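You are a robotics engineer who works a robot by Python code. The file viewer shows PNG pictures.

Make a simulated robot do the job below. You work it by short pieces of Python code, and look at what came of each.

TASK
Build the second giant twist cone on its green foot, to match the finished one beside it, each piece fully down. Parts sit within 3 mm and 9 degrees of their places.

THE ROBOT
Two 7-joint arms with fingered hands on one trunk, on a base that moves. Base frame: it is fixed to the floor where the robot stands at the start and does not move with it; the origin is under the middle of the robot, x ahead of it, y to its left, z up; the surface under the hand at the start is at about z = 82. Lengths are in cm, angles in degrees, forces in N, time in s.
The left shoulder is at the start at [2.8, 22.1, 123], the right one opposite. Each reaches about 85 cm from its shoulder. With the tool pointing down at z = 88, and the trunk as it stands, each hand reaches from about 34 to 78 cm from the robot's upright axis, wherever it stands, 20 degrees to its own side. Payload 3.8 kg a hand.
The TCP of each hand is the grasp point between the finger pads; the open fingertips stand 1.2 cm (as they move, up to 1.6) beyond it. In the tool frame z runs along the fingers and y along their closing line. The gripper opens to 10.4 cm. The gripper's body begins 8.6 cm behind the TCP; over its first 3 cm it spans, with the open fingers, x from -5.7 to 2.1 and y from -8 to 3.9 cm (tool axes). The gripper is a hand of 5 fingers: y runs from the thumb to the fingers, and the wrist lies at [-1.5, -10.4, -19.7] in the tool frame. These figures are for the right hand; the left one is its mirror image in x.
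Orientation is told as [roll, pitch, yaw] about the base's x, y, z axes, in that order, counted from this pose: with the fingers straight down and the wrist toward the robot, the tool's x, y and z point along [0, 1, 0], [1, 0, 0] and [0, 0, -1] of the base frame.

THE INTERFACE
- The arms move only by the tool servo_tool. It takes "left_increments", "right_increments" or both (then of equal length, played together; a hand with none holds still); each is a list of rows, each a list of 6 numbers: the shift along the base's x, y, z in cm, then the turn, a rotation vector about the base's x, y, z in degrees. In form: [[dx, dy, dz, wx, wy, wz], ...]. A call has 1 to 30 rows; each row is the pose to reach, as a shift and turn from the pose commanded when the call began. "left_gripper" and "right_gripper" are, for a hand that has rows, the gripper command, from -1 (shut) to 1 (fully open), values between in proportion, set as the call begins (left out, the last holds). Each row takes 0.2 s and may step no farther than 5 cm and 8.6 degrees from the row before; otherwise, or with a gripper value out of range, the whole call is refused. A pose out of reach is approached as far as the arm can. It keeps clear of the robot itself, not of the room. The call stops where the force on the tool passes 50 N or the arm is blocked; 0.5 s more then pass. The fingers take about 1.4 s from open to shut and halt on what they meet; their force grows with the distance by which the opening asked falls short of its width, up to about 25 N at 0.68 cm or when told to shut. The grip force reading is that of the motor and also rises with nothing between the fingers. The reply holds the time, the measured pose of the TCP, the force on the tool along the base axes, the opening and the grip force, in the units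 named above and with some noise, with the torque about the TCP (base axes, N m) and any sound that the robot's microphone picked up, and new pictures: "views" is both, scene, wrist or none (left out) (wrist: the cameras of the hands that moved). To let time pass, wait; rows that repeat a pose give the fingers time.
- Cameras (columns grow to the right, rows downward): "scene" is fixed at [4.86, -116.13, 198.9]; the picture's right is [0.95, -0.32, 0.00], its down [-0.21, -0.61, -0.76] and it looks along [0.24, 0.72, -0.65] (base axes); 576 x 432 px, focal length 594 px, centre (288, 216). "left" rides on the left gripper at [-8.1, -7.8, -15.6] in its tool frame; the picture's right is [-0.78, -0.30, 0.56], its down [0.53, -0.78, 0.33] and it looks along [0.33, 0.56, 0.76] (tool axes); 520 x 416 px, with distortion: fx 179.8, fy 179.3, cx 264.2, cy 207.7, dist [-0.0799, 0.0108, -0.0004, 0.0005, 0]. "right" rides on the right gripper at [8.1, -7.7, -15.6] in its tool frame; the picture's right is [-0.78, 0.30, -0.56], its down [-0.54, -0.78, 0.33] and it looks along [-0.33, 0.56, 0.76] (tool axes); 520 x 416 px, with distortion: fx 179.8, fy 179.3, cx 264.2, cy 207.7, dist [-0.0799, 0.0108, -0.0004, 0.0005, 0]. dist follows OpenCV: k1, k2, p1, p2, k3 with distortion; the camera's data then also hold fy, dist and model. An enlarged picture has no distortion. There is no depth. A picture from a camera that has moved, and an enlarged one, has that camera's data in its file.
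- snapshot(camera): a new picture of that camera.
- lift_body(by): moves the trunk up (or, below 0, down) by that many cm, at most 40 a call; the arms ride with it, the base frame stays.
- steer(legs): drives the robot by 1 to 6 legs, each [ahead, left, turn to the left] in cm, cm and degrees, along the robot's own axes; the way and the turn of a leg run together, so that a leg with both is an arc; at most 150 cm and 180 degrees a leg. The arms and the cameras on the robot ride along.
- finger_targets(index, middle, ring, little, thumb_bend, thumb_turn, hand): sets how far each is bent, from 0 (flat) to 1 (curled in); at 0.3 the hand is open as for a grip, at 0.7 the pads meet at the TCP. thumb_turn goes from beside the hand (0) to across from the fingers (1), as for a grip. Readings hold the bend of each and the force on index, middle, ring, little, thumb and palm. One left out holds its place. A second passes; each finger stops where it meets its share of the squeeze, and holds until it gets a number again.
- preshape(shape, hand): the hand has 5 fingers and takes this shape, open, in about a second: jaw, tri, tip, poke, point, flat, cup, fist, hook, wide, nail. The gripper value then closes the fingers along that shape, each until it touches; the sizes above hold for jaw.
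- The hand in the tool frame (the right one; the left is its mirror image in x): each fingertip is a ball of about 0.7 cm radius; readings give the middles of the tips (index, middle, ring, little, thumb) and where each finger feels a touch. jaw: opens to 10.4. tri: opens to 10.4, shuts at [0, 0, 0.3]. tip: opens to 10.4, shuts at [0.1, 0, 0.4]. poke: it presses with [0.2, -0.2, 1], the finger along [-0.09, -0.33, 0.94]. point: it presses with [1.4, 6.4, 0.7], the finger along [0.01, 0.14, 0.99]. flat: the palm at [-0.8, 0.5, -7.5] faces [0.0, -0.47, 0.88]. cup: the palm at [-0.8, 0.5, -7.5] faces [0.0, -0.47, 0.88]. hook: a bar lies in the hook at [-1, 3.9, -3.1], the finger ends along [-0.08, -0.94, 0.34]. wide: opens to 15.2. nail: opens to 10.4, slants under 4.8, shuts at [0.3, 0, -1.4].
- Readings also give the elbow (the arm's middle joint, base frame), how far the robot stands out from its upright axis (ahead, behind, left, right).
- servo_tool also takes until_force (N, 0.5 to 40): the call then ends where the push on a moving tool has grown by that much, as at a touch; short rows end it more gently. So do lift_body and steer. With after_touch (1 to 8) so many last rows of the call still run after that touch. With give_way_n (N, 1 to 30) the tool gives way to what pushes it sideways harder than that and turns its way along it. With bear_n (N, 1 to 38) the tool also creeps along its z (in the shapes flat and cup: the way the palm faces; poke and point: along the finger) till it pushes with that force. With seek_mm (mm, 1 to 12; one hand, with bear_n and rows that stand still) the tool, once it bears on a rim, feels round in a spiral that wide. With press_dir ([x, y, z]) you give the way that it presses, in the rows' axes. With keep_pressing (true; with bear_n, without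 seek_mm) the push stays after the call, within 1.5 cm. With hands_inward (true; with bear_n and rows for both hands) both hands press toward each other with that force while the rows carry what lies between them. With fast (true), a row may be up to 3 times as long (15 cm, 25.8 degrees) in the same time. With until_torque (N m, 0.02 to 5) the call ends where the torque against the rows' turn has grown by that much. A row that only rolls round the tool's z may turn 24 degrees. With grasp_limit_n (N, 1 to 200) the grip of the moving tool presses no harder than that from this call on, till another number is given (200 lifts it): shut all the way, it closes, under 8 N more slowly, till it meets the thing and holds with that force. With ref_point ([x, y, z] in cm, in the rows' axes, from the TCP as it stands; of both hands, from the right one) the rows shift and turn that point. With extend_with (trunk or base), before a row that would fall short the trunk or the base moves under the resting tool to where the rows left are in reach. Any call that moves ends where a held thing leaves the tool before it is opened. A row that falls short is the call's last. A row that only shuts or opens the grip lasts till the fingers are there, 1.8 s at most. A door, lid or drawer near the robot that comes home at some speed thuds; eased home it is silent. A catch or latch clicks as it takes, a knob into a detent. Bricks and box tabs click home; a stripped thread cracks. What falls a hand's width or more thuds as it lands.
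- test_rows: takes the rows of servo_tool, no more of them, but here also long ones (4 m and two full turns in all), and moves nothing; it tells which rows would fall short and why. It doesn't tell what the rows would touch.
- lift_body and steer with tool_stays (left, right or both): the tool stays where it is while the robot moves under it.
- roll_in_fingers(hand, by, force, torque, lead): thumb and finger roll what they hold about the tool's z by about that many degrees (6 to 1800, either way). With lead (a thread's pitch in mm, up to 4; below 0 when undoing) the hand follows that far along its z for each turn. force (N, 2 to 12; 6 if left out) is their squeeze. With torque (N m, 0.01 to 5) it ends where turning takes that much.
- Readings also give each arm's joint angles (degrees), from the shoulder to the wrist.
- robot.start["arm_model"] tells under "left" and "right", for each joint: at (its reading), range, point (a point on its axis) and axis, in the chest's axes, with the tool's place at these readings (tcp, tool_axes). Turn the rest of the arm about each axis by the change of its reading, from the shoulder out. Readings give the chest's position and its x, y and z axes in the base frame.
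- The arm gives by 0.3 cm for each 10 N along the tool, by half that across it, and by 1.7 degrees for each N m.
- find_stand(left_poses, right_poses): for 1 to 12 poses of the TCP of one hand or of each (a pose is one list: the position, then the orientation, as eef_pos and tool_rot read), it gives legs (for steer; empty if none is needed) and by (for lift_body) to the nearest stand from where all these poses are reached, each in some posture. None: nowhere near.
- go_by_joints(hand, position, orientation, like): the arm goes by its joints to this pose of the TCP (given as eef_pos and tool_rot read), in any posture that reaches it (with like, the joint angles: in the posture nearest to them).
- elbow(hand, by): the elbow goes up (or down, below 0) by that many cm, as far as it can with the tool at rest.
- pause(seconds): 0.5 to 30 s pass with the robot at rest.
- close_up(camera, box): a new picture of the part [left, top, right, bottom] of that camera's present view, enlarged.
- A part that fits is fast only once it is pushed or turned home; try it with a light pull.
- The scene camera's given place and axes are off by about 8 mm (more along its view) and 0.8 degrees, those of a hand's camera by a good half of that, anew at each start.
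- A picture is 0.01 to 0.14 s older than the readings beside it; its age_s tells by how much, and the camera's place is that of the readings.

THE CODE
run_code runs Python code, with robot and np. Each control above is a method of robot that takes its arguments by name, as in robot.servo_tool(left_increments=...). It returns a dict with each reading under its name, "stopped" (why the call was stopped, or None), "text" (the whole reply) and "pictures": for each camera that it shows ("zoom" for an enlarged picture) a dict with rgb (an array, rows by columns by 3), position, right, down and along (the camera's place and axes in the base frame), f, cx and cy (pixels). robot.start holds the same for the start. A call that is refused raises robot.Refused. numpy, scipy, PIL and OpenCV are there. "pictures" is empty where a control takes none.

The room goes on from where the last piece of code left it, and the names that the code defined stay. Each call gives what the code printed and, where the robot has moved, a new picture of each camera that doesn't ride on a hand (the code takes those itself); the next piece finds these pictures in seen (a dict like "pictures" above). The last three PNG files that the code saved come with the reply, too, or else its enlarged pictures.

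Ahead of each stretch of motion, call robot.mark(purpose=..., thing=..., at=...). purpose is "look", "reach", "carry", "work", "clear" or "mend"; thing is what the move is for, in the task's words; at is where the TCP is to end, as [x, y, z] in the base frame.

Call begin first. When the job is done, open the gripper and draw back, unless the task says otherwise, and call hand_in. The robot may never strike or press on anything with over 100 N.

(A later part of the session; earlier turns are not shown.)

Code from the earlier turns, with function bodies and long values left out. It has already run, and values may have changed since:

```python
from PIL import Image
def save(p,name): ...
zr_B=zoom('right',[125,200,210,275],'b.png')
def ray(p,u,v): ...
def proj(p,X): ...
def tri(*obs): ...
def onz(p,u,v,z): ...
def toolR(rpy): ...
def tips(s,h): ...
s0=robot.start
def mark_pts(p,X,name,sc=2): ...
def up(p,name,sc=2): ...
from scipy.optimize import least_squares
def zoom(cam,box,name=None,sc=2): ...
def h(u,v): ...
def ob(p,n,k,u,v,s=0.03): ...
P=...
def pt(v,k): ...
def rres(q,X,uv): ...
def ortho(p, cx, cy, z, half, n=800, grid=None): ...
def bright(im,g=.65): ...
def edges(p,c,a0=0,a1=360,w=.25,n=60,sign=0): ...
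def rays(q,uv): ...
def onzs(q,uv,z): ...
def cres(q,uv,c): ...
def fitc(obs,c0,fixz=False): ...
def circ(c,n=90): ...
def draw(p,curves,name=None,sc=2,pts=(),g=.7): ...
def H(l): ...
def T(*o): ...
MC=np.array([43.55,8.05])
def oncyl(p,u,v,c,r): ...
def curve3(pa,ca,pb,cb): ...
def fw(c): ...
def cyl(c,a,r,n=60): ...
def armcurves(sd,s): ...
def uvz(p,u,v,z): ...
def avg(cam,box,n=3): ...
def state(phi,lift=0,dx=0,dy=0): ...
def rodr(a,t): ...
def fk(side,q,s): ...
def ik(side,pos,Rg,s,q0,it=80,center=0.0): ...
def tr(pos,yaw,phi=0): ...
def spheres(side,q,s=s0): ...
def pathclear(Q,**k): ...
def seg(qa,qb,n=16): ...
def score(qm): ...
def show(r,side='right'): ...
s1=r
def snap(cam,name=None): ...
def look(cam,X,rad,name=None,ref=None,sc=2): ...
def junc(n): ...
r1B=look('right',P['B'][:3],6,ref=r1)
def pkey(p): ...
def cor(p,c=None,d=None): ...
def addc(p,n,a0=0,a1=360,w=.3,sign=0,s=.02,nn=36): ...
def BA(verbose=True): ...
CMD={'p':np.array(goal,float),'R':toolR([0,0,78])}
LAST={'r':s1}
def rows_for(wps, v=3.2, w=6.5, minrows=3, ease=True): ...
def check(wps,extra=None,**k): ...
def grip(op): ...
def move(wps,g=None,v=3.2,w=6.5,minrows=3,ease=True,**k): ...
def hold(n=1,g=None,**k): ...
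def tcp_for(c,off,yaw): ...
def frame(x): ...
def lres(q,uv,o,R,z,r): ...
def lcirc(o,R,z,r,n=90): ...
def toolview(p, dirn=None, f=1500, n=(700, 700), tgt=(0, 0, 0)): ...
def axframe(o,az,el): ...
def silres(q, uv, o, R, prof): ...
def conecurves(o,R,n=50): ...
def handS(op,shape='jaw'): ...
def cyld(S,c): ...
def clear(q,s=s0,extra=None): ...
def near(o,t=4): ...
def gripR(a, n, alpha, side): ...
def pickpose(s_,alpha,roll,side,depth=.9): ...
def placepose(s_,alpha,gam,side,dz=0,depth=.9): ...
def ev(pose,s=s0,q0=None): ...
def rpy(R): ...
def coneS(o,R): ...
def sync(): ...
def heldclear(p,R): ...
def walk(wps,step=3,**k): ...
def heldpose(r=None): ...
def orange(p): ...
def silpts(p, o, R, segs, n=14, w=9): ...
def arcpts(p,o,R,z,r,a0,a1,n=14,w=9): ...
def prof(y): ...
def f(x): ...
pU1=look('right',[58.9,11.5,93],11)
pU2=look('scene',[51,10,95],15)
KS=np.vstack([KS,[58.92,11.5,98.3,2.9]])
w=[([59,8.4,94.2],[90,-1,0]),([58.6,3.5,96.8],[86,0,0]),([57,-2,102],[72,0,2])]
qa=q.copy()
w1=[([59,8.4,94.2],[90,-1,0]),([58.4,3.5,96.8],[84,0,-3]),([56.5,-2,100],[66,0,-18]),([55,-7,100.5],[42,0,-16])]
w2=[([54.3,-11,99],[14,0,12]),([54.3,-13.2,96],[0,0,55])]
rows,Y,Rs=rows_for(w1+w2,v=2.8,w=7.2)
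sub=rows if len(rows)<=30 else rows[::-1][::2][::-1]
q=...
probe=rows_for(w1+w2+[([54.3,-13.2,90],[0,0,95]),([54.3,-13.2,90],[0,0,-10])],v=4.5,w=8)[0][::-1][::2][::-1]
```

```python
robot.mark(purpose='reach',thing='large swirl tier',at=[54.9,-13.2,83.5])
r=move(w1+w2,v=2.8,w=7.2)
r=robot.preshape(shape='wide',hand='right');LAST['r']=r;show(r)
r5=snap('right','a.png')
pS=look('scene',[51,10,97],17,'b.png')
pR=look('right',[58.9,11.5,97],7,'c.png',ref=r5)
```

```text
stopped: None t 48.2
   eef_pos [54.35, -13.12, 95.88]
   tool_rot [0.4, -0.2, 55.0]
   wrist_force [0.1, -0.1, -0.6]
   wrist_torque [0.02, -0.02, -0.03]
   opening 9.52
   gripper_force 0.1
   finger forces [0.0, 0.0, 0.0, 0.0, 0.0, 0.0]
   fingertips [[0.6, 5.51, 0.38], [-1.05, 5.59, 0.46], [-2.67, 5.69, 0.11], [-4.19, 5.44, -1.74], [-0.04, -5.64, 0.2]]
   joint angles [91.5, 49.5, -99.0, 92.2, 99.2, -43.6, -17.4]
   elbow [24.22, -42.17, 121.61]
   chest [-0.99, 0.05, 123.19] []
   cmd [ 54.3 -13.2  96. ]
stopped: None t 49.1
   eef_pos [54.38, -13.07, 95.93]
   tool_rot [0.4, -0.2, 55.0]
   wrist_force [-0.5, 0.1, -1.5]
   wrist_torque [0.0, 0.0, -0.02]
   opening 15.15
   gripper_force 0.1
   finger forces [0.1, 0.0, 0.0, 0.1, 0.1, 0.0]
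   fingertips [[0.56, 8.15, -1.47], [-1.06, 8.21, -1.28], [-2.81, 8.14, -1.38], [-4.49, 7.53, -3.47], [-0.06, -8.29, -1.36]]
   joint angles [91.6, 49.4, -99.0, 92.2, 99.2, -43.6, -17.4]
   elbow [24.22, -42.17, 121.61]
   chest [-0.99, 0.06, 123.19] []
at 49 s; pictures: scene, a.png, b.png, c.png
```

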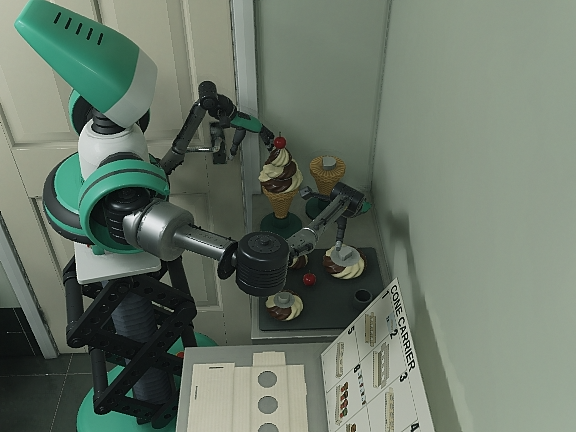

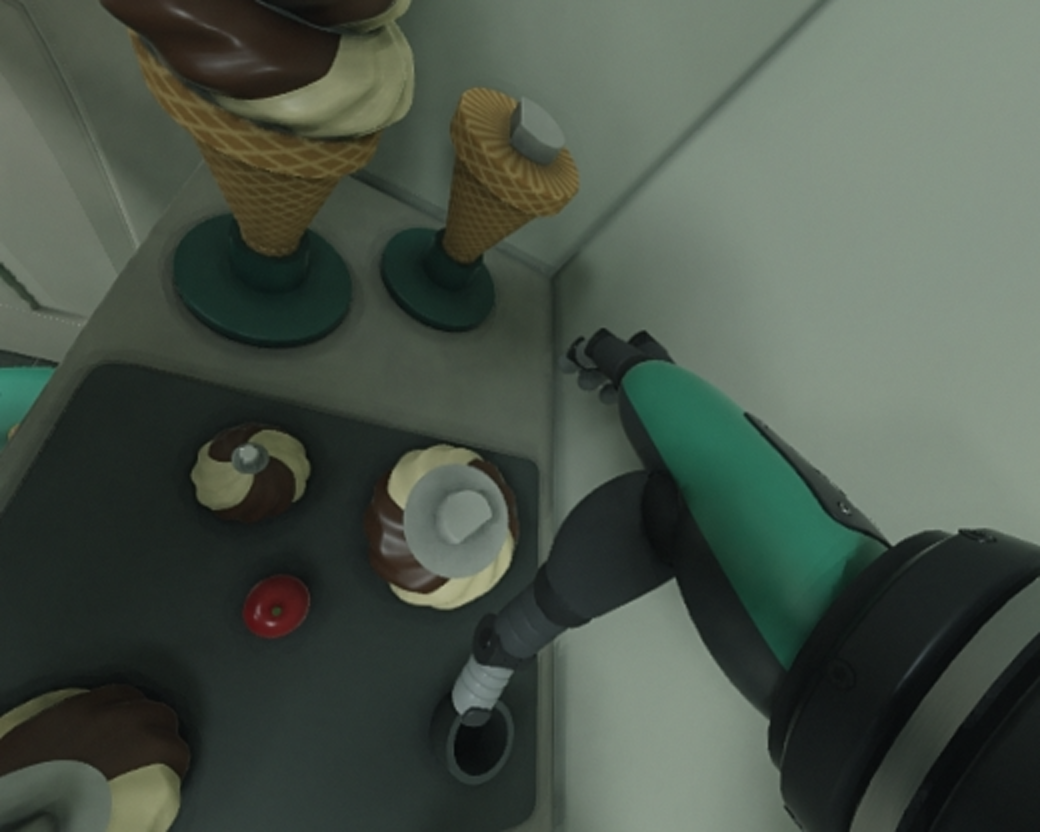

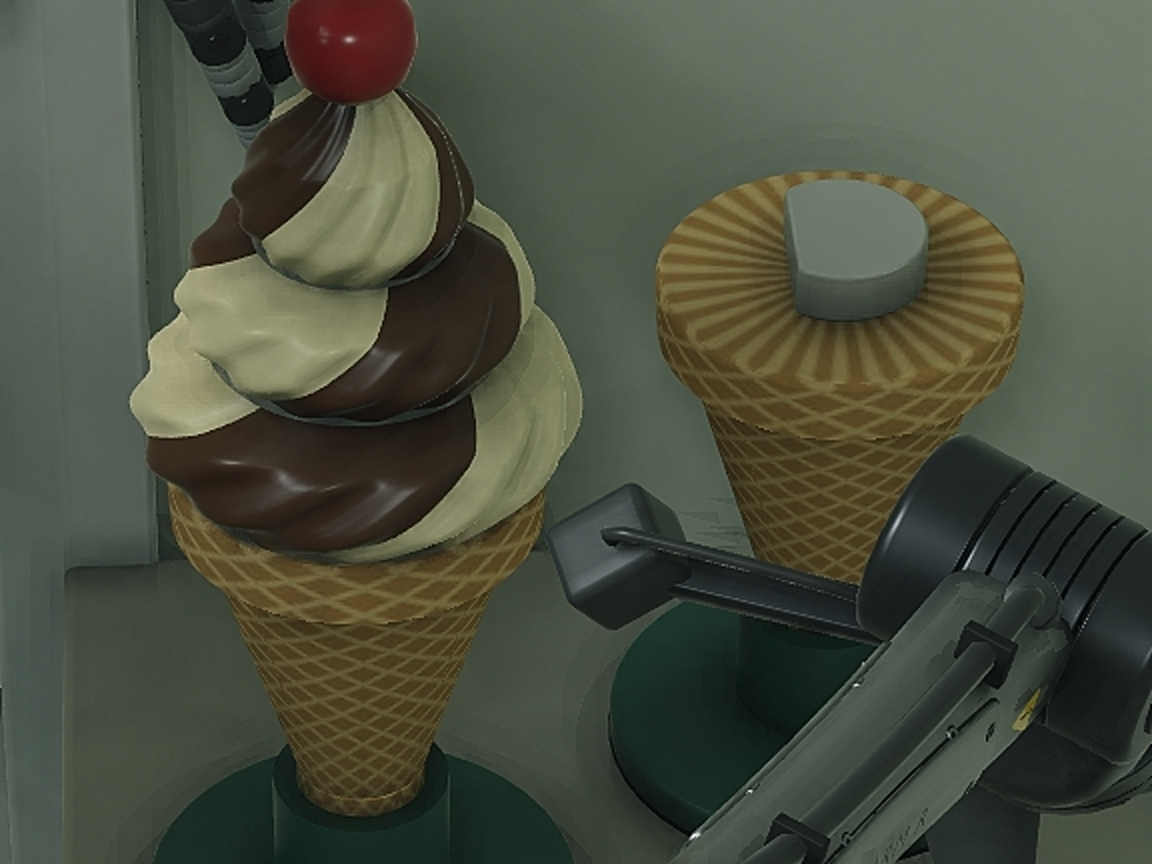

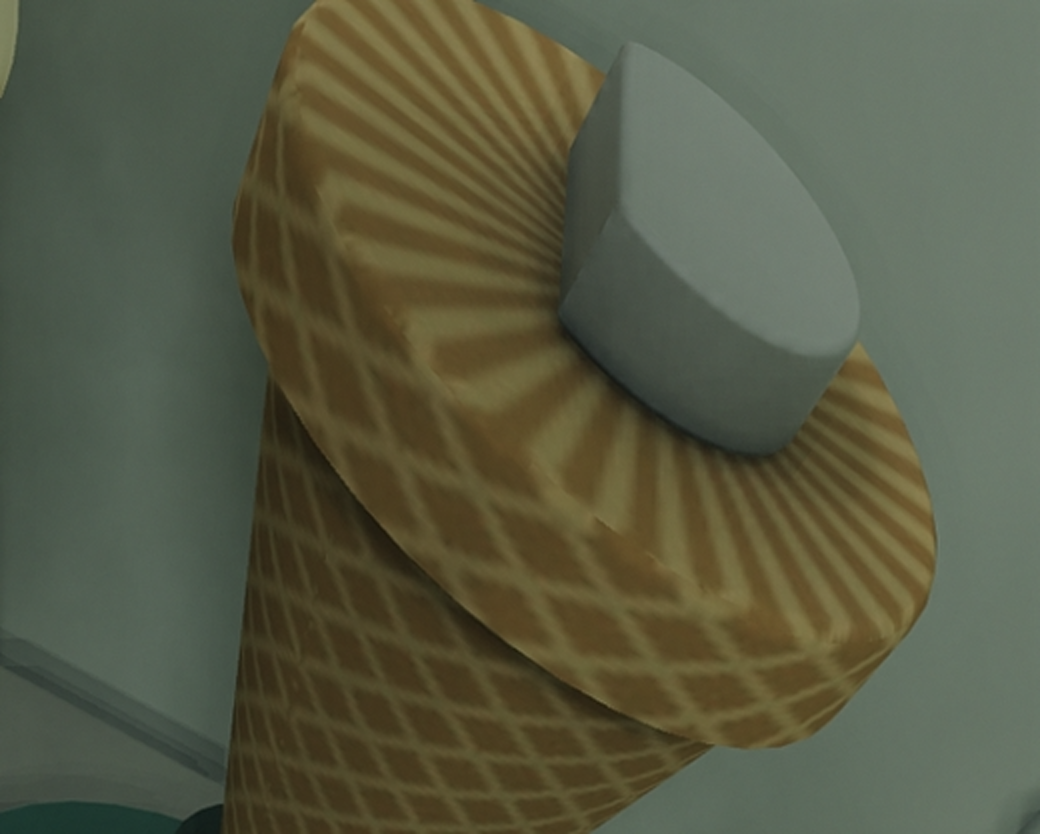

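```python
pS2=look('scene',[58.9,11.5,99.5],5.6,'a.png')
pF=look('right',[51,10,87],11,ref=r5);draw(pF,[],'b.png',g=.6)
r5B=look('right',P['B'][:3],6.5,ref=r5);draw(r5B,[circ(P['B']),junc('B')],'c.png',g=.9)
```

```text
at 49 s; pictures: a.png, b.png, c.png
```

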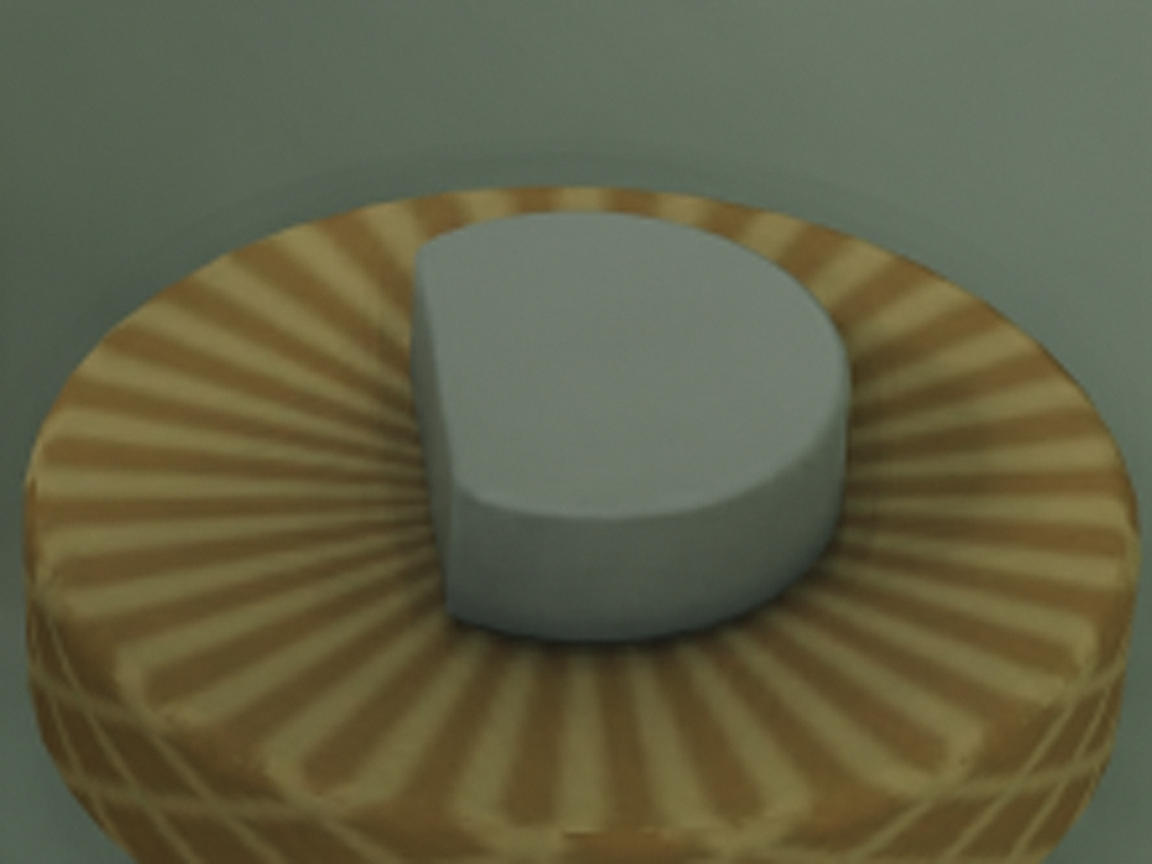

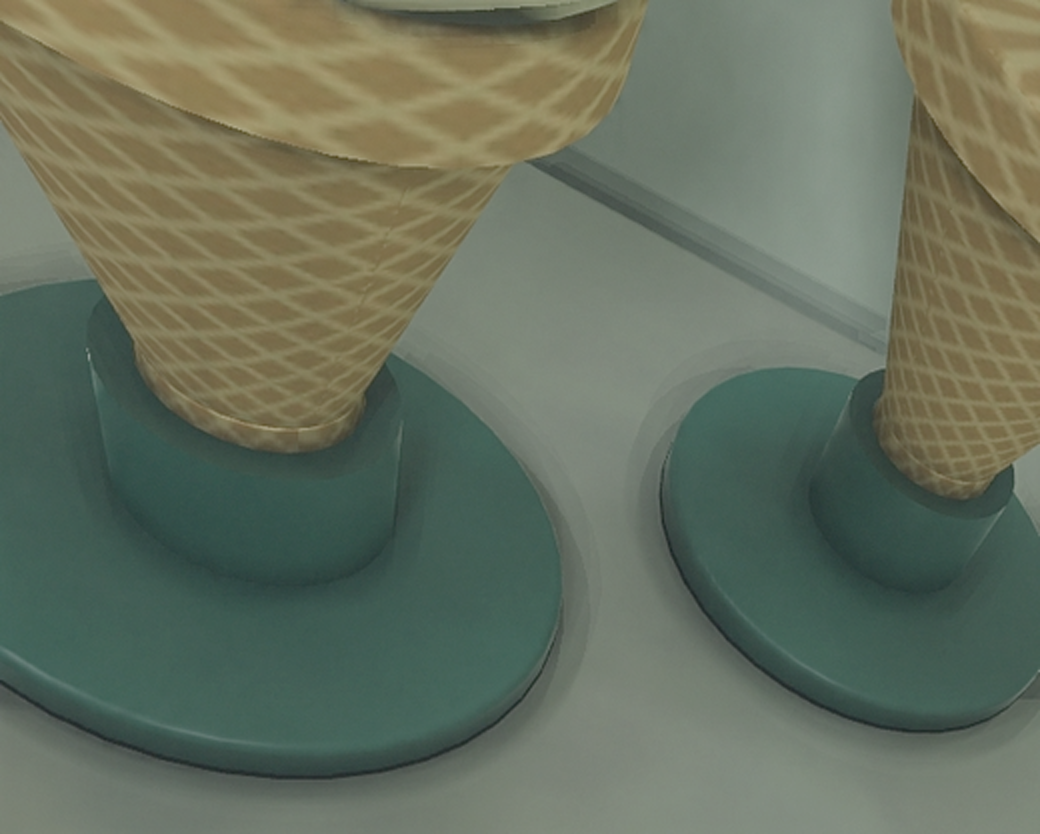

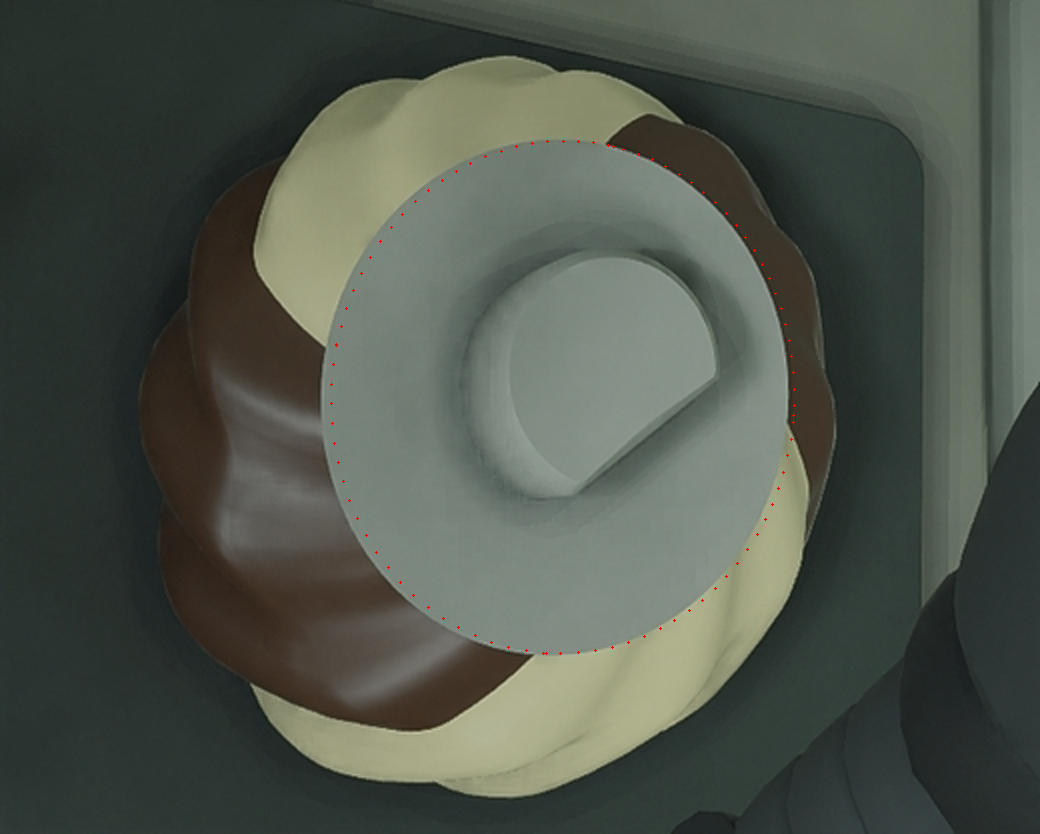

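```python
print(addc(r5B,'B',s=.03))
for k,uv in enumerate([(607,145),(326,348),(533,655),(787,422)]): ob(r5B,'B',k,*uv,.06)
r5C=look('right',[43,-11,86],7,ref=r5);print(addc(r5C,'C',160,380,s=.03))
BA()
pk,e=fitc([(pS2,H([(500,219),(590,212),(700,229),(800,285),(848,360),(815,445),(720,498),(600,518),(500,506)])),(pR,H([(700,90),(780,170),(845,265),(858,320),(820,355),(760,335),(680,280)]))],[58.9,11.5,100.4,2.36]);print('peg',pk.round(2),e)
c1=T((pS2,421,252),(pR,628,44))[0];c2=T((pS2,458,486),(pR,623,207))[0];c3=T((pS2,447,612),(pR,560,317))[0];print(c1,c2,c3)
def flatdir(a,b): d=b-a;return (np.degrees(np.arctan2(d[1],d[0]))-90)%360
zt=100.4
print('flat',flatdir(c1,c2),flatdir(onz(cor(pS2),*h(421,252),zt),onz(cor(pS2),*h(458,486),zt)),flatdir(onz(cor(pR),*h(628,44),zt),onz(cor(pR),*h(623,207),zt)))
zt=88.2
print('B flat',flatdir(onz(cor(r5B),*h(576,483),zt),onz(cor(r5B),*h(715,374),zt)),flatdir(onz(cor(r1B),*h(519,454),zt),onz(cor(r1B),*h(711,436),zt)),flatdir(onz(cor(zr_B),*h(612,448),zt),onz(cor(zr_B),*h(633,308),zt)))
print('B flat base',flatdir(onz(cor(r1B),*h(462,493),86.5),onz(cor(r1B),*h(672,472),86.5)))
# profile of the tiers from the finished cone's outline
def radz(p,u,v,c):
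    o,d=ray(cor(p),*h(u,v));t=-((o[:2]-c)@d[:2])/(d[:2]@d[:2]);X=o+t*d;return round(np.linalg.norm(X[:2]-c),2),round(X[2],2)
print([radz(pS,u,v,MC) for u,v in [(130,403),(148,455),(582,400),(570,350),(570,445),(545,488),(176,293),(534,285),(232,188),(473,190)]])
```

```text
(35, 0.004, array([-0.14,  0.03]))
(36, 0.009, array([-0.18,  0.05]))
scene [-0.02 -0.28 -1.26 -0.61 -0.22  0.09] [0.32 0.28 0.38 0.1  0.11 0.15]
left [ 0.52 -0.1   1.01  0.21  0.08 -0.16] [0.15 0.14 0.19 0.24 0.28 0.17]
right [ 0.21 -0.49  0.94 -0.1   0.07  0.38] [0.07 0.08 0.11 0.13 0.11 0.12]
B [ 54.88 -13.22  86.53   4.    71.36] [0.05 0.04 0.13 0.01 0.3 ]
A [ 34.52 -22.43  86.13   2.7   20.86] [0.07 0.07 0.14 0.01 0.43]
C [42.7  -8.   87.32  0.9   8.09] [0.05 0.06 0.13 0.01 1.3 ]
stem [ 43.61 -16.2   87.45] [0.05 0.06 0.14]
k1 [ 53.2  -25.12  99.17] [0.06 0.06 0.13]
k2 [ 52.15 -28.72  99.18] [0.07 0.06 0.13]
mch [ 43.59   8.03 112.11] [0.18 0.22 0.2 ]
p1 [ 51.23 -43.01 105.83] [0.09 0.1  0.13]
p2 [ 44.9  -41.33  94.61] [0.09 0.1  0.14]
p3 [ 48.47 -52.6  105.69] [0.11 0.13 0.13]
hole [58.9  11.47 87.09  1.84] [0.06 0.07 0.15 0.01]
[-0.01 -0.03 -0.03  0.04 -0.02  0.03]
[ 0.04  0.01  0.05  0.    0.07 -0.04]
[ 0.    0.01  0.01 -0.04  0.02  0.01]
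[-0.02 -0.01 -0.    0.03 -0.05  0.01]
[-0.01  0.01 -0.02 -0.04 -0.01 -0.  ]
cost 43.57650705320019 831 fix [ 0.6  0.2  0.   0.3 -0.   0.4  0.2  0.5 -0.2  0.2  0.1  0.2  0.1  0.1 -0.2 -0.3  0.4  0.1 -0.4 -0.6  0.2 -0.2  0.2 -0.6]
peg [ 58.9   11.47 100.23   2.39] 0.014993658535003007
[ 58.02  13.44 100.36] [ 57.04   9.9  100.34] [56.97  9.86 98.96]
flat 164.52598731124166 164.34800149768918 164.6489013072179
B flat 293.14363506654314 294.1794608084682 293.4058004231189
B flat base 294.1533156269072
[(np.float64(6.05), np.float64(100.69)), (np.float64(5.63), np.float64(98.89)), (np.float64(6.08), np.float64(100.58)), (np.float64(5.74), np.float64(102.23)), (np.float64(5.78), np.float64(99.04)), (np.float64(5.12), np.float64(97.53)), (np.float64(4.7), np.float64(104.23)), (np.float64(4.77), np.float64(104.33)), (np.float64(3.14), np.float64(107.52)), (np.float64(3.15), np.float64(107.35))]
at 49 s; pictures: 240_zoom.png
```

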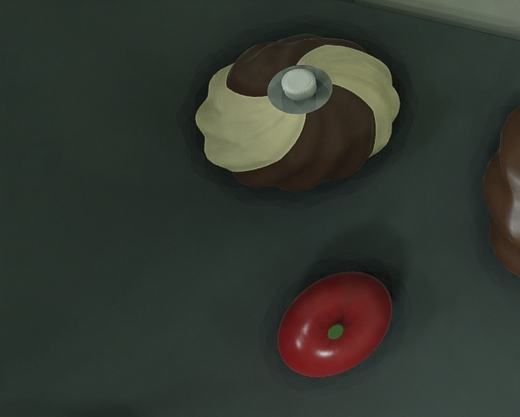

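```python
sync();KTOP=np.array([58.9,11.47,98.92]);THETA=164.5
KS=np.vstack([coneS(KTOP,np.eye(3)),[58.9,11.47,98.3,2.9]])
r=robot.preshape(shape='tri',hand='right');LAST['r']=r
HS,HN=handS(5.2,'tri')
gB=tcp_for([54.88,-13.22,87.8],[.03,-.05,0],48)
walk([(gB+[0,0,3],48),(gB,48),(gB+[0,0,.4],0),(gB+[0,0,.1],-45),(gB+[0,0,2],20),(gB,90)],step=5,v=3,w=7.8) if False else None
q=np.array(r['right_joint angles'])
for yaw in (48,0,-45,0,50,90):
    q,e,m,pts=ik('right',gB,toolR([0,0,yaw]),s0,q);print(yaw,round(e,2),q.round(0),near(clear(q,extra=KS),5))
r=move([(gB+[0,0,2.4],48)],g=grip(5.2),v=2)
pb=look('right',[54.88,-13.22,87],5.5);draw(pb,[circ(P['B']),tips(r,'right')[[0,1,4]]],'a.png',g=.9)
```

```text
48 0.0 [  86.   46. -105.   88.   89.  -33.   -7.] {'table': (4.4, 'tip'), 'B': (0.2, 'tip')}
0 0.0 [  84.   42. -103.   99.   42.  -57.   76.] {'table': (4.4, 'tip'), 'B': (0.2, 'tip')}
-45 0.0 [ 80.  29. -97.  88.  43. -89. 112.] {'table': (4.4, 'tip'), 'B': (0.2, 'tip')}
0 0.0 [  83.   43. -103.   99.   41.  -57.   76.] {'table': (4.4, 'tip'), 'B': (0.2, 'tip')}
50 0.0 [  90.   45. -110.   88.   96.  -31.  -12.] {'table': (4.4, 'tip'), 'B': (0.2, 'tip')}
90 0.0 [ 80.  36. -94.  64. 122. -60. -75.] {'front': (4.1, 'j6'), 'table': (4.4, 'tip'), 'B': (0.2, 'tip')}
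stopped: None t 52.1
   eef_pos [54.83, -13.28, 90.16]
   tool_rot [-0.2, 0.3, 47.8]
   wrist_force [-1.0, -1.1, 0.7]
   wrist_torque [0.0, 0.0, 0.03]
   opening 5.23
   gripper_force 0.0
   finger forces [0.0, 0.0, 0.1, 0.1, 0.0, 0.1]
   fingertips [[0.9, 3.47, 0.45], [-0.87, 3.27, 0.37], [-2.52, -0.65, -5.51], [-3.67, -0.77, -6.21], [-0.08, -3.39, 0.35]]
   joint angles [88.7, 47.3, -104.5, 90.8, 89.5, -35.2, -5.4]
   elbow [24.46, -41.55, 120.5]
   chest [-0.98, 0.06, 123.18] []
   cmd [ 54.94 -13.2   90.2 ]
at 52 s; pictures: scene, a.png
```

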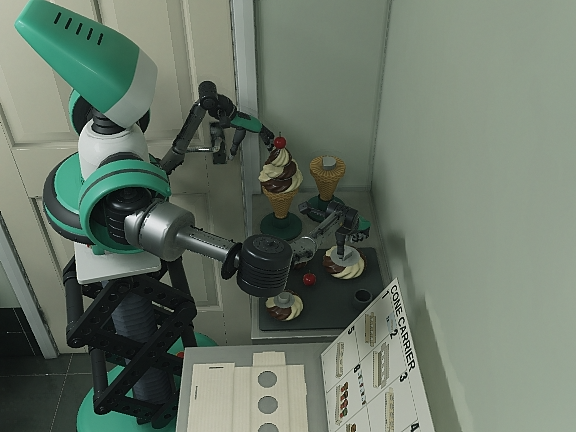

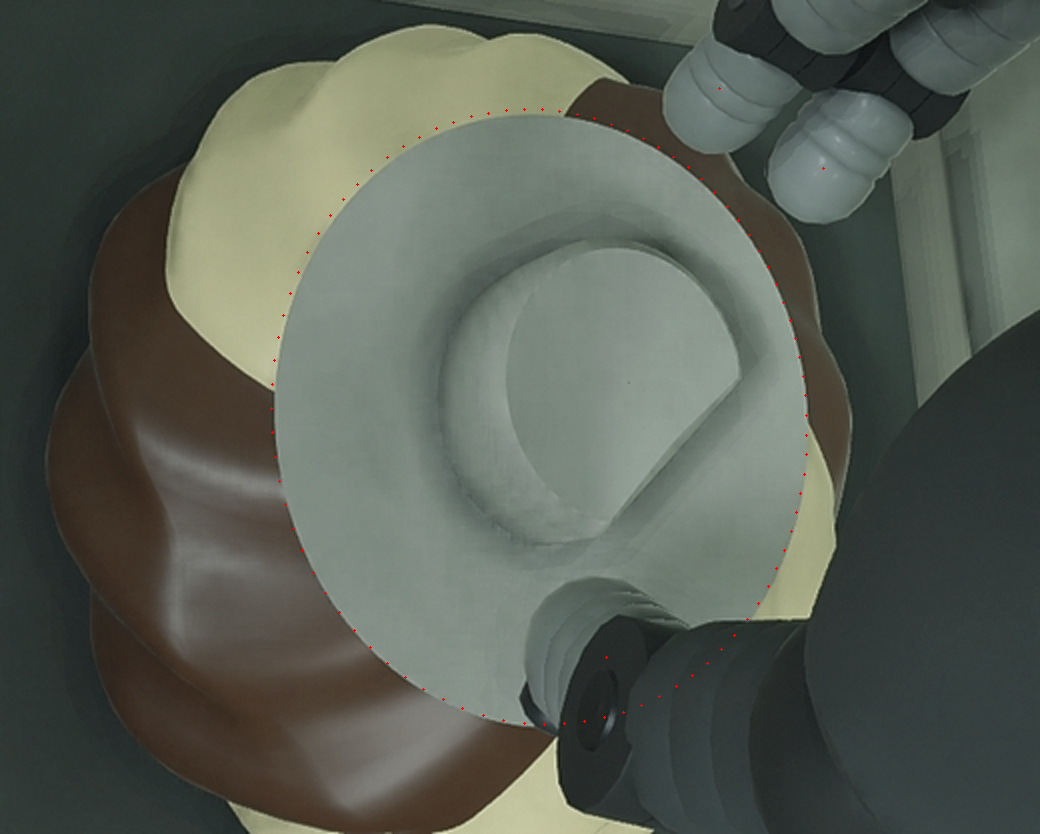

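```python
r=move([([54.95,-13.19,87.8],48)],until_force=4)
r=hold(5,g=-1,grasp_limit_n=11)
pb0=look('right',[54.88,-13.22,87],5.5);draw(pb0,[circ(P['B']),tips(r,'right')[[0,1,4]]],'a.png',g=.9)
```

```text
stopped: None t 53.4
   eef_pos [54.82, -13.36, 87.75]
   tool_rot [-0.3, 0.2, 47.8]
   wrist_force [0.4, -1.2, 1.1]
   wrist_torque [0.1, -0.07, -0.05]
   opening 5.24
   gripper_force 0.0
   finger forces [1.6, 0.4, 0.0, 0.1, 0.0, 0.1]
   fingertips [[0.87, 3.27, 0.45], [-0.87, 3.27, 0.37], [-2.52, -0.65, -5.51], [-3.67, -0.77, -6.21], [-0.08, -3.39, 0.35]]
   joint angles [85.9, 46.0, -104.6, 88.5, 88.6, -33.0, -6.1]
   elbow [24.67, -40.9, 119.13]
   chest [-1.02, 0.05, 123.18] ['right_touch: [[1.27, 3.5, 1.18], [-1.31, 3.24, 1.21], -, -, -]']
   cmd [ 54.95 -13.19  87.8 ]
stopped: None t 55.5
   eef_pos [54.81, -13.38, 87.74]
   tool_rot [-0.2, 0.0, 47.9]
   wrist_force [-0.1, 0.4, 2.0]
   wrist_torque [0.04, -0.04, 0.05]
   opening 3.02
   gripper_force 11.1
   finger forces [6.0, 5.3, 0.0, 0.0, 10.3, 0.1]
   fingertips [[0.87, 1.99, 0.38], [-0.89, 2.07, 0.37], [-2.48, -0.76, -6.24], [-3.6, -0.82, -6.79], [0.01, -2.52, 0.33]]
   joint angles [85.9, 46.1, -104.6, 88.5, 88.6, -32.9, -6.2]
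   elbow [24.82, -41.26, 119.23]
   chest [-1.02, 0.06, 123.18] ['right_touch: [[0.87, 1.57, 0.48], [-0.68, 1.48, 0.43], -, -, [0.06, -2.0, 0.33]]']
at 56 s; pictures: scene, a.png
```

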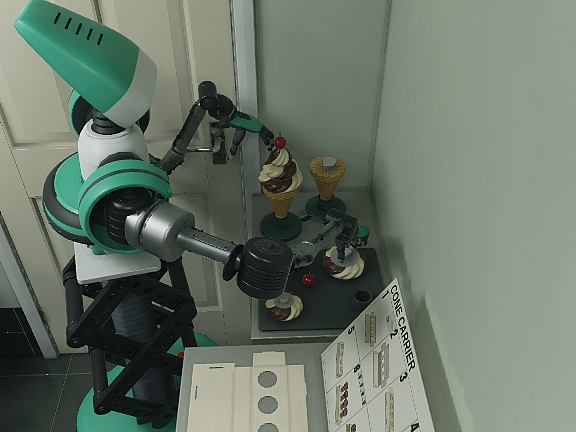

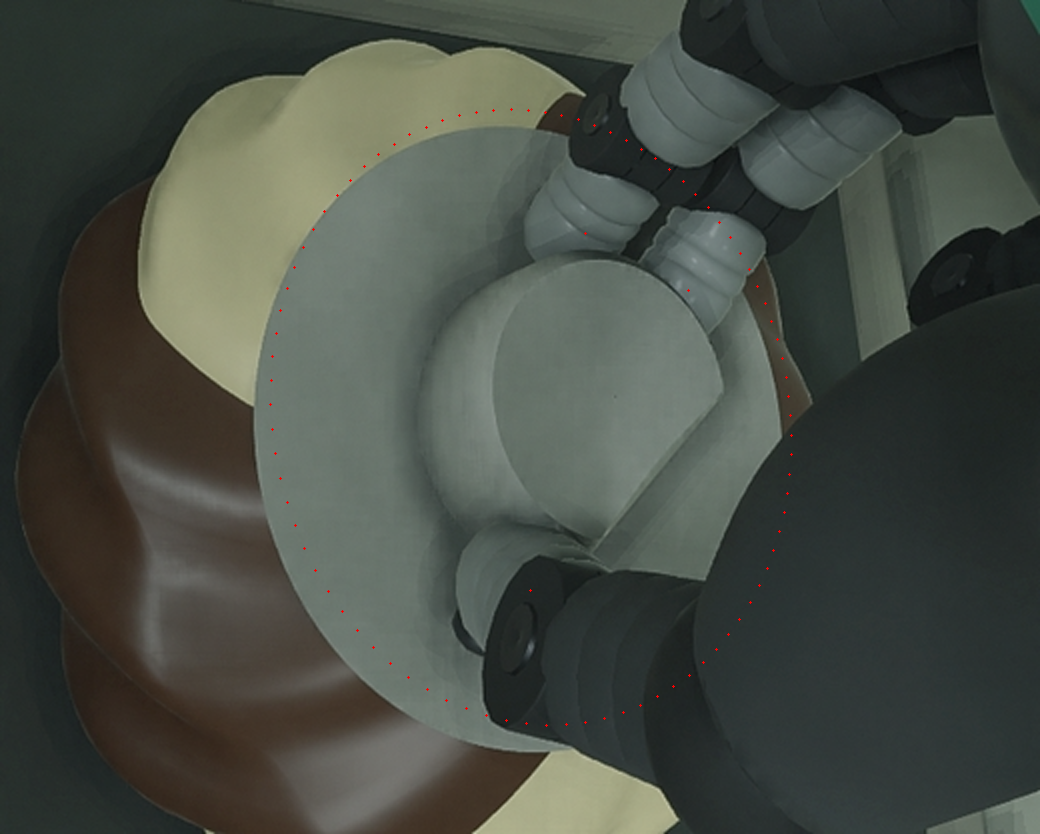

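```python
robot.mark(purpose='work',thing='large swirl tier',at=[54.6,-13.2,87.8])
r=move([([54.85,-13.2,88.5],42),([54.65,-13.1,88.6],-38),([54.6,-13.1,87.95],-45)],w=7)
pb1=look('right',[54.6,-13.2,87],5.5);draw(pb1,[tips(r,'right')[[0,1,4]]],'a.png',g=.9)
a=toolview(pb0,f=1500);b=toolview(pb1,f=1500)
for im in (a,b): im[::50,::3]=255;im[::3,::50]=255
Image.fromarray(np.hstack([a,b])).save('b.png')
```

```text
stopped: None t 59.4
   eef_pos [54.41, -13.28, 87.99]
   tool_rot [-0.1, 0.6, -45.2]
   wrist_force [0.3, -0.3, -0.4]
   wrist_torque [-0.01, -0.03, -0.02]
   opening 2.99
   gripper_force 10.5
   finger forces [4.8, 5.1, 0.0, 0.0, 10.1, 0.0]
   fingertips [[0.87, 1.99, 0.38], [-0.89, 2.07, 0.37], [-2.42, -0.42, -6.56], [-3.65, -0.61, -7.1], [0.01, -2.52, 0.33]]
   joint angles [80.4, 29.1, -97.7, 89.5, 43.8, -89.0, 112.3]
   elbow [28.83, -33.97, 116.17]
   chest [-0.97, 0.08, 123.18] ['right_touch: [[0.79, 1.5, 0.34], [-0.69, 1.56, 0.38], -, -, [-0.08, -1.97, 0.26]]']
   cmd [ 54.6  -13.1   87.95]
at 59 s; pictures: scene, a.png, b.png
```

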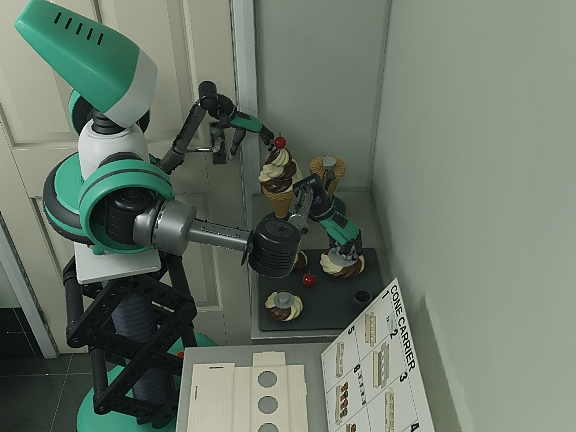

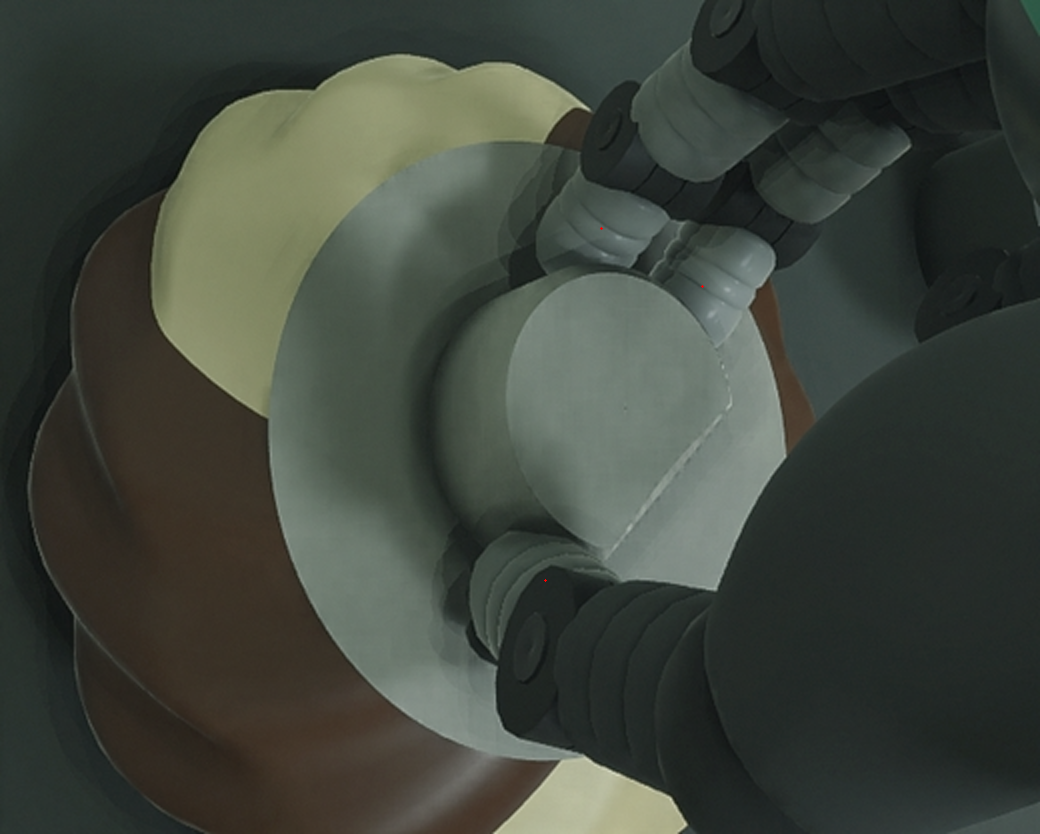

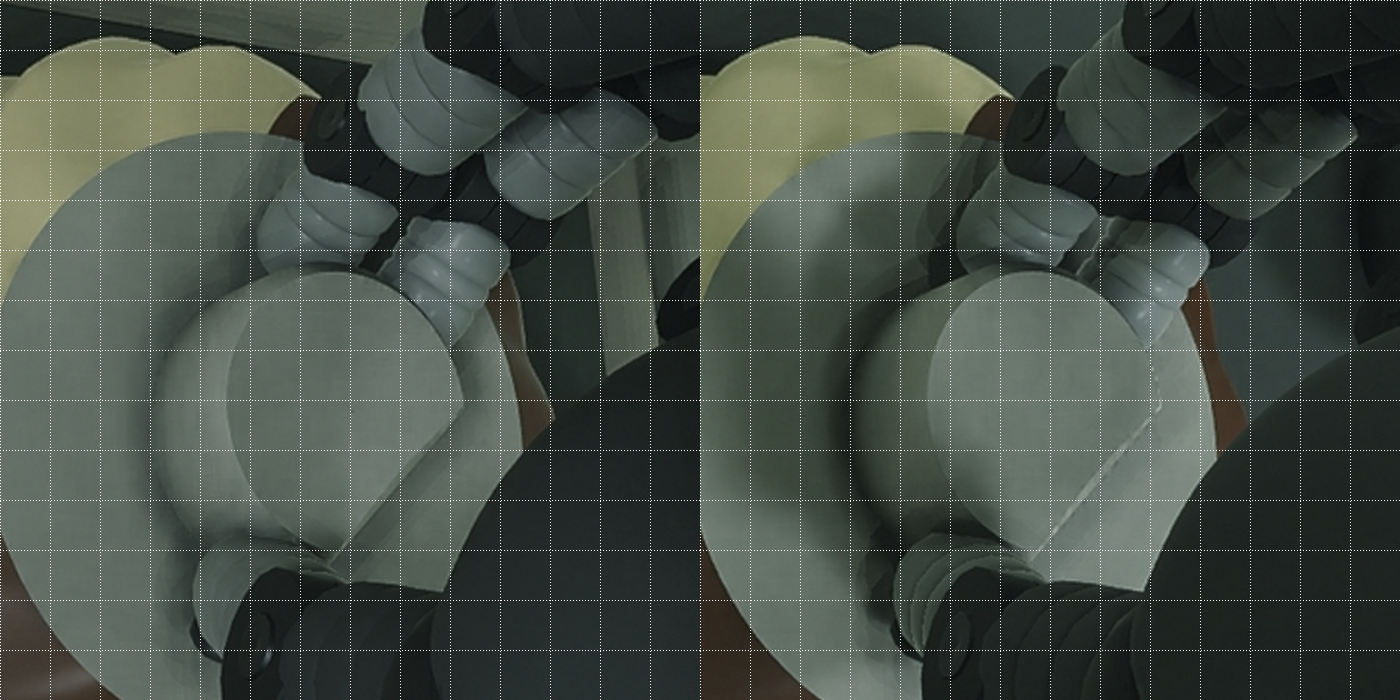

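```python
r=move([([54.6,-13.1,87.8],-45)],minrows=1,g=grip(5.4))
robot.mark(purpose='reach',thing='large swirl tier',at=[54.3,-13.1,87.8])
r=move([([54.5,-13.1,88.9],-35),([54.3,-13.15,89.2],70),([54.25,-13.15,88.7],90)],w=7.8)
pb2=look('right',[54.3,-13.1,87],5.5);draw(pb2,[tips(r,'right')[[0,1,4]]],'a.png',g=.9)
ps2=look('scene',[54.3,-13.1,86.5],7,'b.png')
```

```text
stopped: None t 61.2
   eef_pos [54.46, -13.2, 87.9]
   tool_rot [-0.2, 0.4, -45.0]
   wrist_force [0.1, -0.2, 1.9]
   wrist_torque [-0.09, -0.03, 0.0]
   opening 5.44
   gripper_force 0.1
   finger forces [0.1, 1.9, 0.0, 0.0, 0.0, 0.0]
   fingertips [[0.84, 3.39, 0.38], [-0.93, 3.4, 0.36], [-2.49, -0.72, -5.53], [-3.66, -0.77, -6.22], [0.05, -3.49, 0.33]]
   joint angles [80.2, 29.0, -97.7, 89.2, 43.6, -88.8, 112.2]
   elbow [28.96, -33.64, 116.1]
   chest [-1.0, 0.06, 123.18] ['right_touch: [-, [-1.22, 3.33, 1.2], -, -, -]']
   cmd [ 54.6 -13.1  87.8]
stopped: None t 66.0
   eef_pos [54.1, -13.32, 88.68]
   tool_rot [0.0, 0.2, 90.0]
   wrist_force [-0.2, 0.4, -0.4]
   wrist_torque [0.04, -0.02, -0.06]
   opening 5.45
   gripper_force 0.0
   finger forces [0.0, 0.1, 0.1, 0.1, 0.0, 0.0]
   fingertips [[0.84, 3.39, 0.38], [-0.93, 3.4, 0.36], [-2.49, -0.72, -5.53], [-3.66, -0.77, -6.22], [0.05, -3.49, 0.33]]
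   joint angles [78.9, 37.9, -90.9, 68.4, 118.5, -60.6, -72.3]
   elbow [27.01, -37.8, 116.49]
   chest [-1.1, 0.09, 123.11] []
   cmd [ 54.25 -13.15  88.7 ]
at 66 s; pictures: scene, a.png, b.png
```

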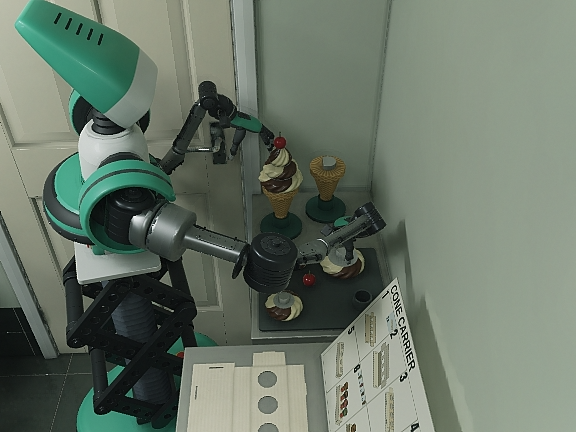

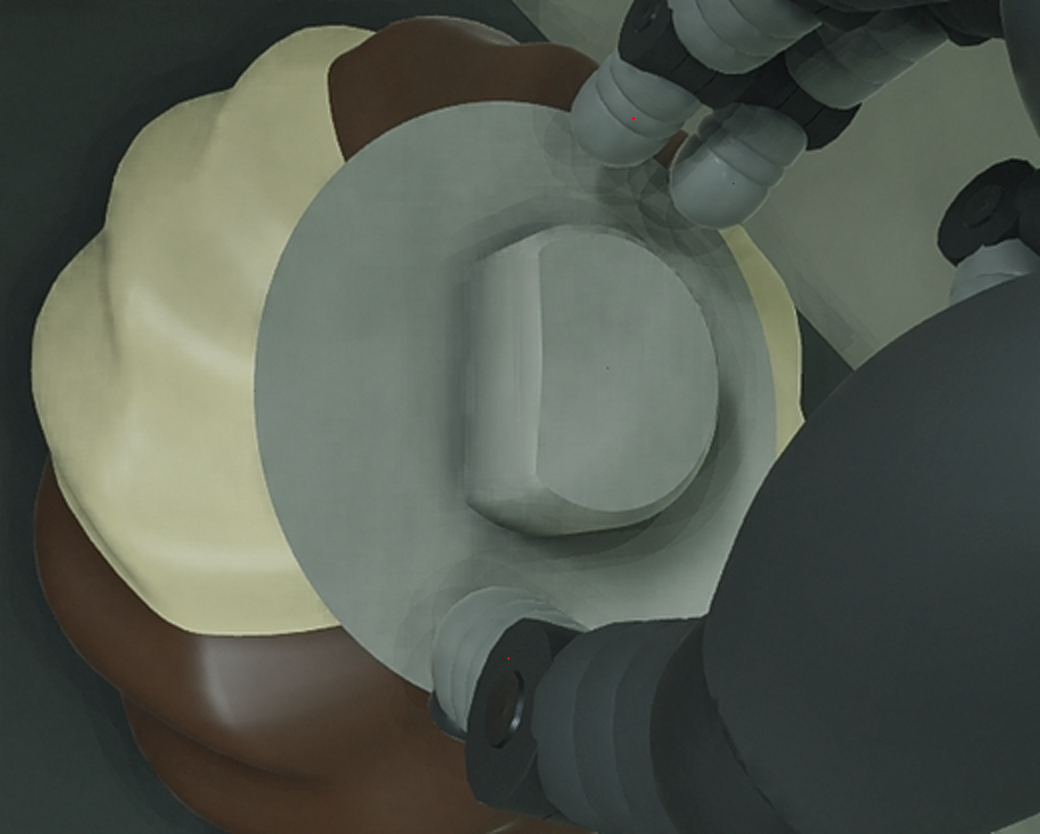

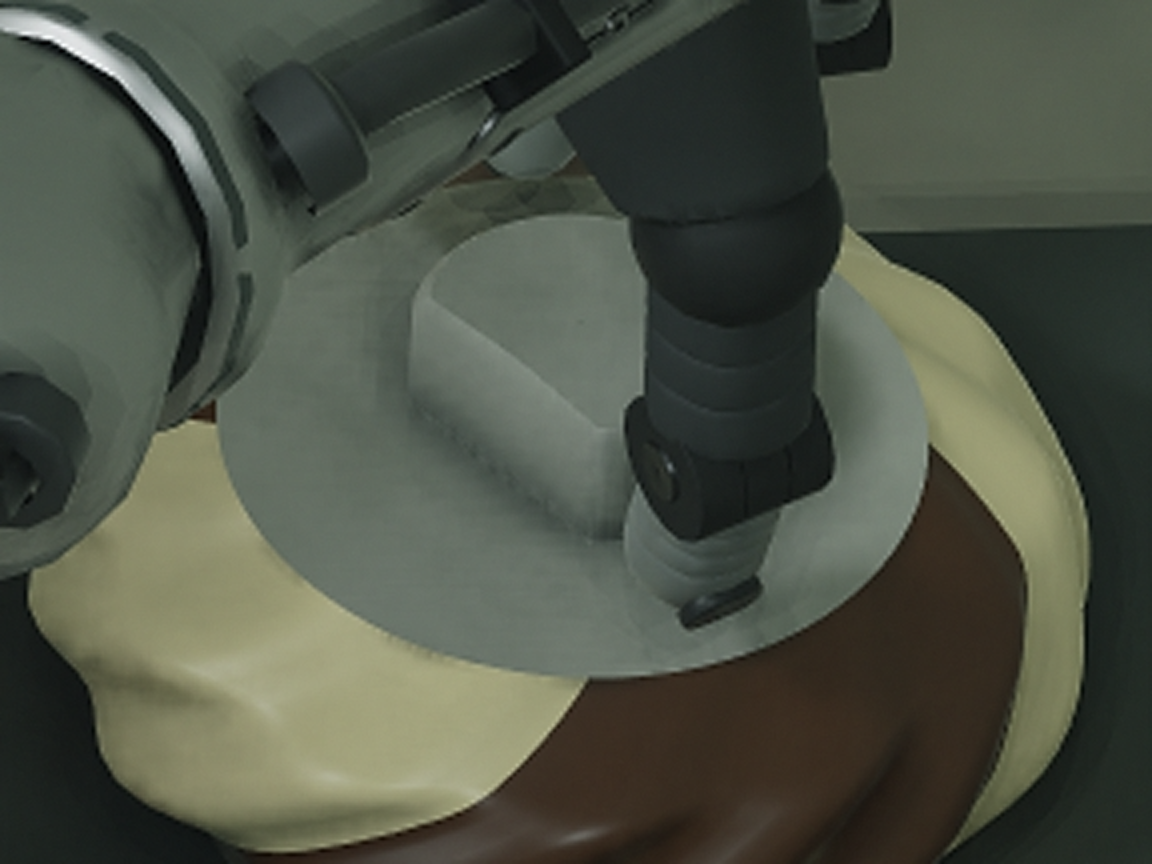

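```python
def disc(p,c,a0,a1,w=.45,n=40):
    c=np.array(c[:4],float)
    for it in range(4):
        e=edges(p,c,a0,a1,w=w if it==0 else .15,n=n)
        x=least_squares(lambda x:cres(cor(p),e,np.r_[x,c[2],c[3]]),c[:2],loss='cauchy',f_scale=.03).x;c[:2]=x
    rr=cres(cor(p),e,c);return c,e[np.abs(rr)<.05]
def ang(p,u,v,c): X=onz(cor(p),*h(u,v),c[2]);return np.degrees(np.arctan2(X[1]-c[1],X[0]-c[0]))%360
c1,e1=disc(pb2,[54.3,-13.15,86.53,4.0],110,255);c2,e2=disc(ps2,[54.3,-13.15,86.53,4.0],170,360);print(c1,len(e1),c2,len(e2))
print(ang(pb2,345,162,c1),ang(pb2,342,627,c1),ang(ps2,219,421,c2),ang(ps2,586,677,c2),ang(ps2,929,444,c2))
r=LAST['r'];g2=tcp_for([*c1[:2],87.85],[0,-.15,0],90);d=g2-r['right_eef_pos'];print(g2,d)
r=move([(CMD['p']+d,90)],until_force=4)
r=hold(5,g=-1,grasp_limit_n=11)
pb3=look('right',[54.3,-13.1,87],5.5);draw(pb3,[circ(c1),tips(r,'right')[[0,1,4]]],'a.png',g=.9)
```

```text
[ 54.18351436 -13.15164111  86.53         4.        ] 39 [ 54.27808184 -13.05517683  86.53         4.        ] 40
160.5677808682783 249.97063570563938 161.0679940934172 249.8837716843237 336.4643476730894
[ 54.18351436 -13.00164111  87.85      ] [ 0.08351436  0.31835889 -0.83      ]
stopped: None t 67.0
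   eef_pos [54.17, -12.85, 87.74]
   tool_rot [0.1, 0.2, 90.0]
   wrist_force [0.8, 0.0, 0.2]
   wrist_torque [0.02, 0.0, 0.02]
   opening 5.45
   gripper_force 0.0
   finger forces [0.0, 0.2, 0.0, 0.1, 0.0, 0.0]
   fingertips [[0.84, 3.39, 0.38], [-0.93, 3.4, 0.36], [-2.49, -0.72, -5.53], [-3.66, -0.77, -6.22], [0.05, -3.49, 0.33]]
   joint angles [78.1, 36.8, -90.8, 67.1, 118.3, -60.2, -72.8]
   elbow [27.12, -37.02, 116.27]
   chest [-1.1, 0.08, 123.11] []
   cmd [ 54.33 -12.83  87.87]
stopped: None t 69.1
   eef_pos [54.17, -12.88, 87.72]
   tool_rot [0.1, 0.2, 89.9]
   wrist_force [0.0, -0.9, -0.3]
   wrist_torque [0.01, 0.02, -0.01]
   opening 2.95
   gripper_force 10.5
   finger forces [6.5, 5.5, 0.0, 0.0, 11.3, 0.1]
   fingertips [[0.95, 1.97, 0.43], [-0.89, 2.09, 0.38], [-2.46, -0.53, -6.27], [-3.59, -0.68, -6.79], [-0.05, -2.43, 0.27]]
   joint angles [78.1, 36.8, -90.8, 67.1, 118.3, -60.1, -72.8]
   elbow [27.12, -37.02, 116.27]
   chest [-1.09, 0.08, 123.11] ['right_touch: [[0.74, 1.6, 0.44], [-0.66, 1.6, 0.38], -, -, [-0.03, -1.95, 0.29]]']
at 69 s; pictures: scene, a.png
```

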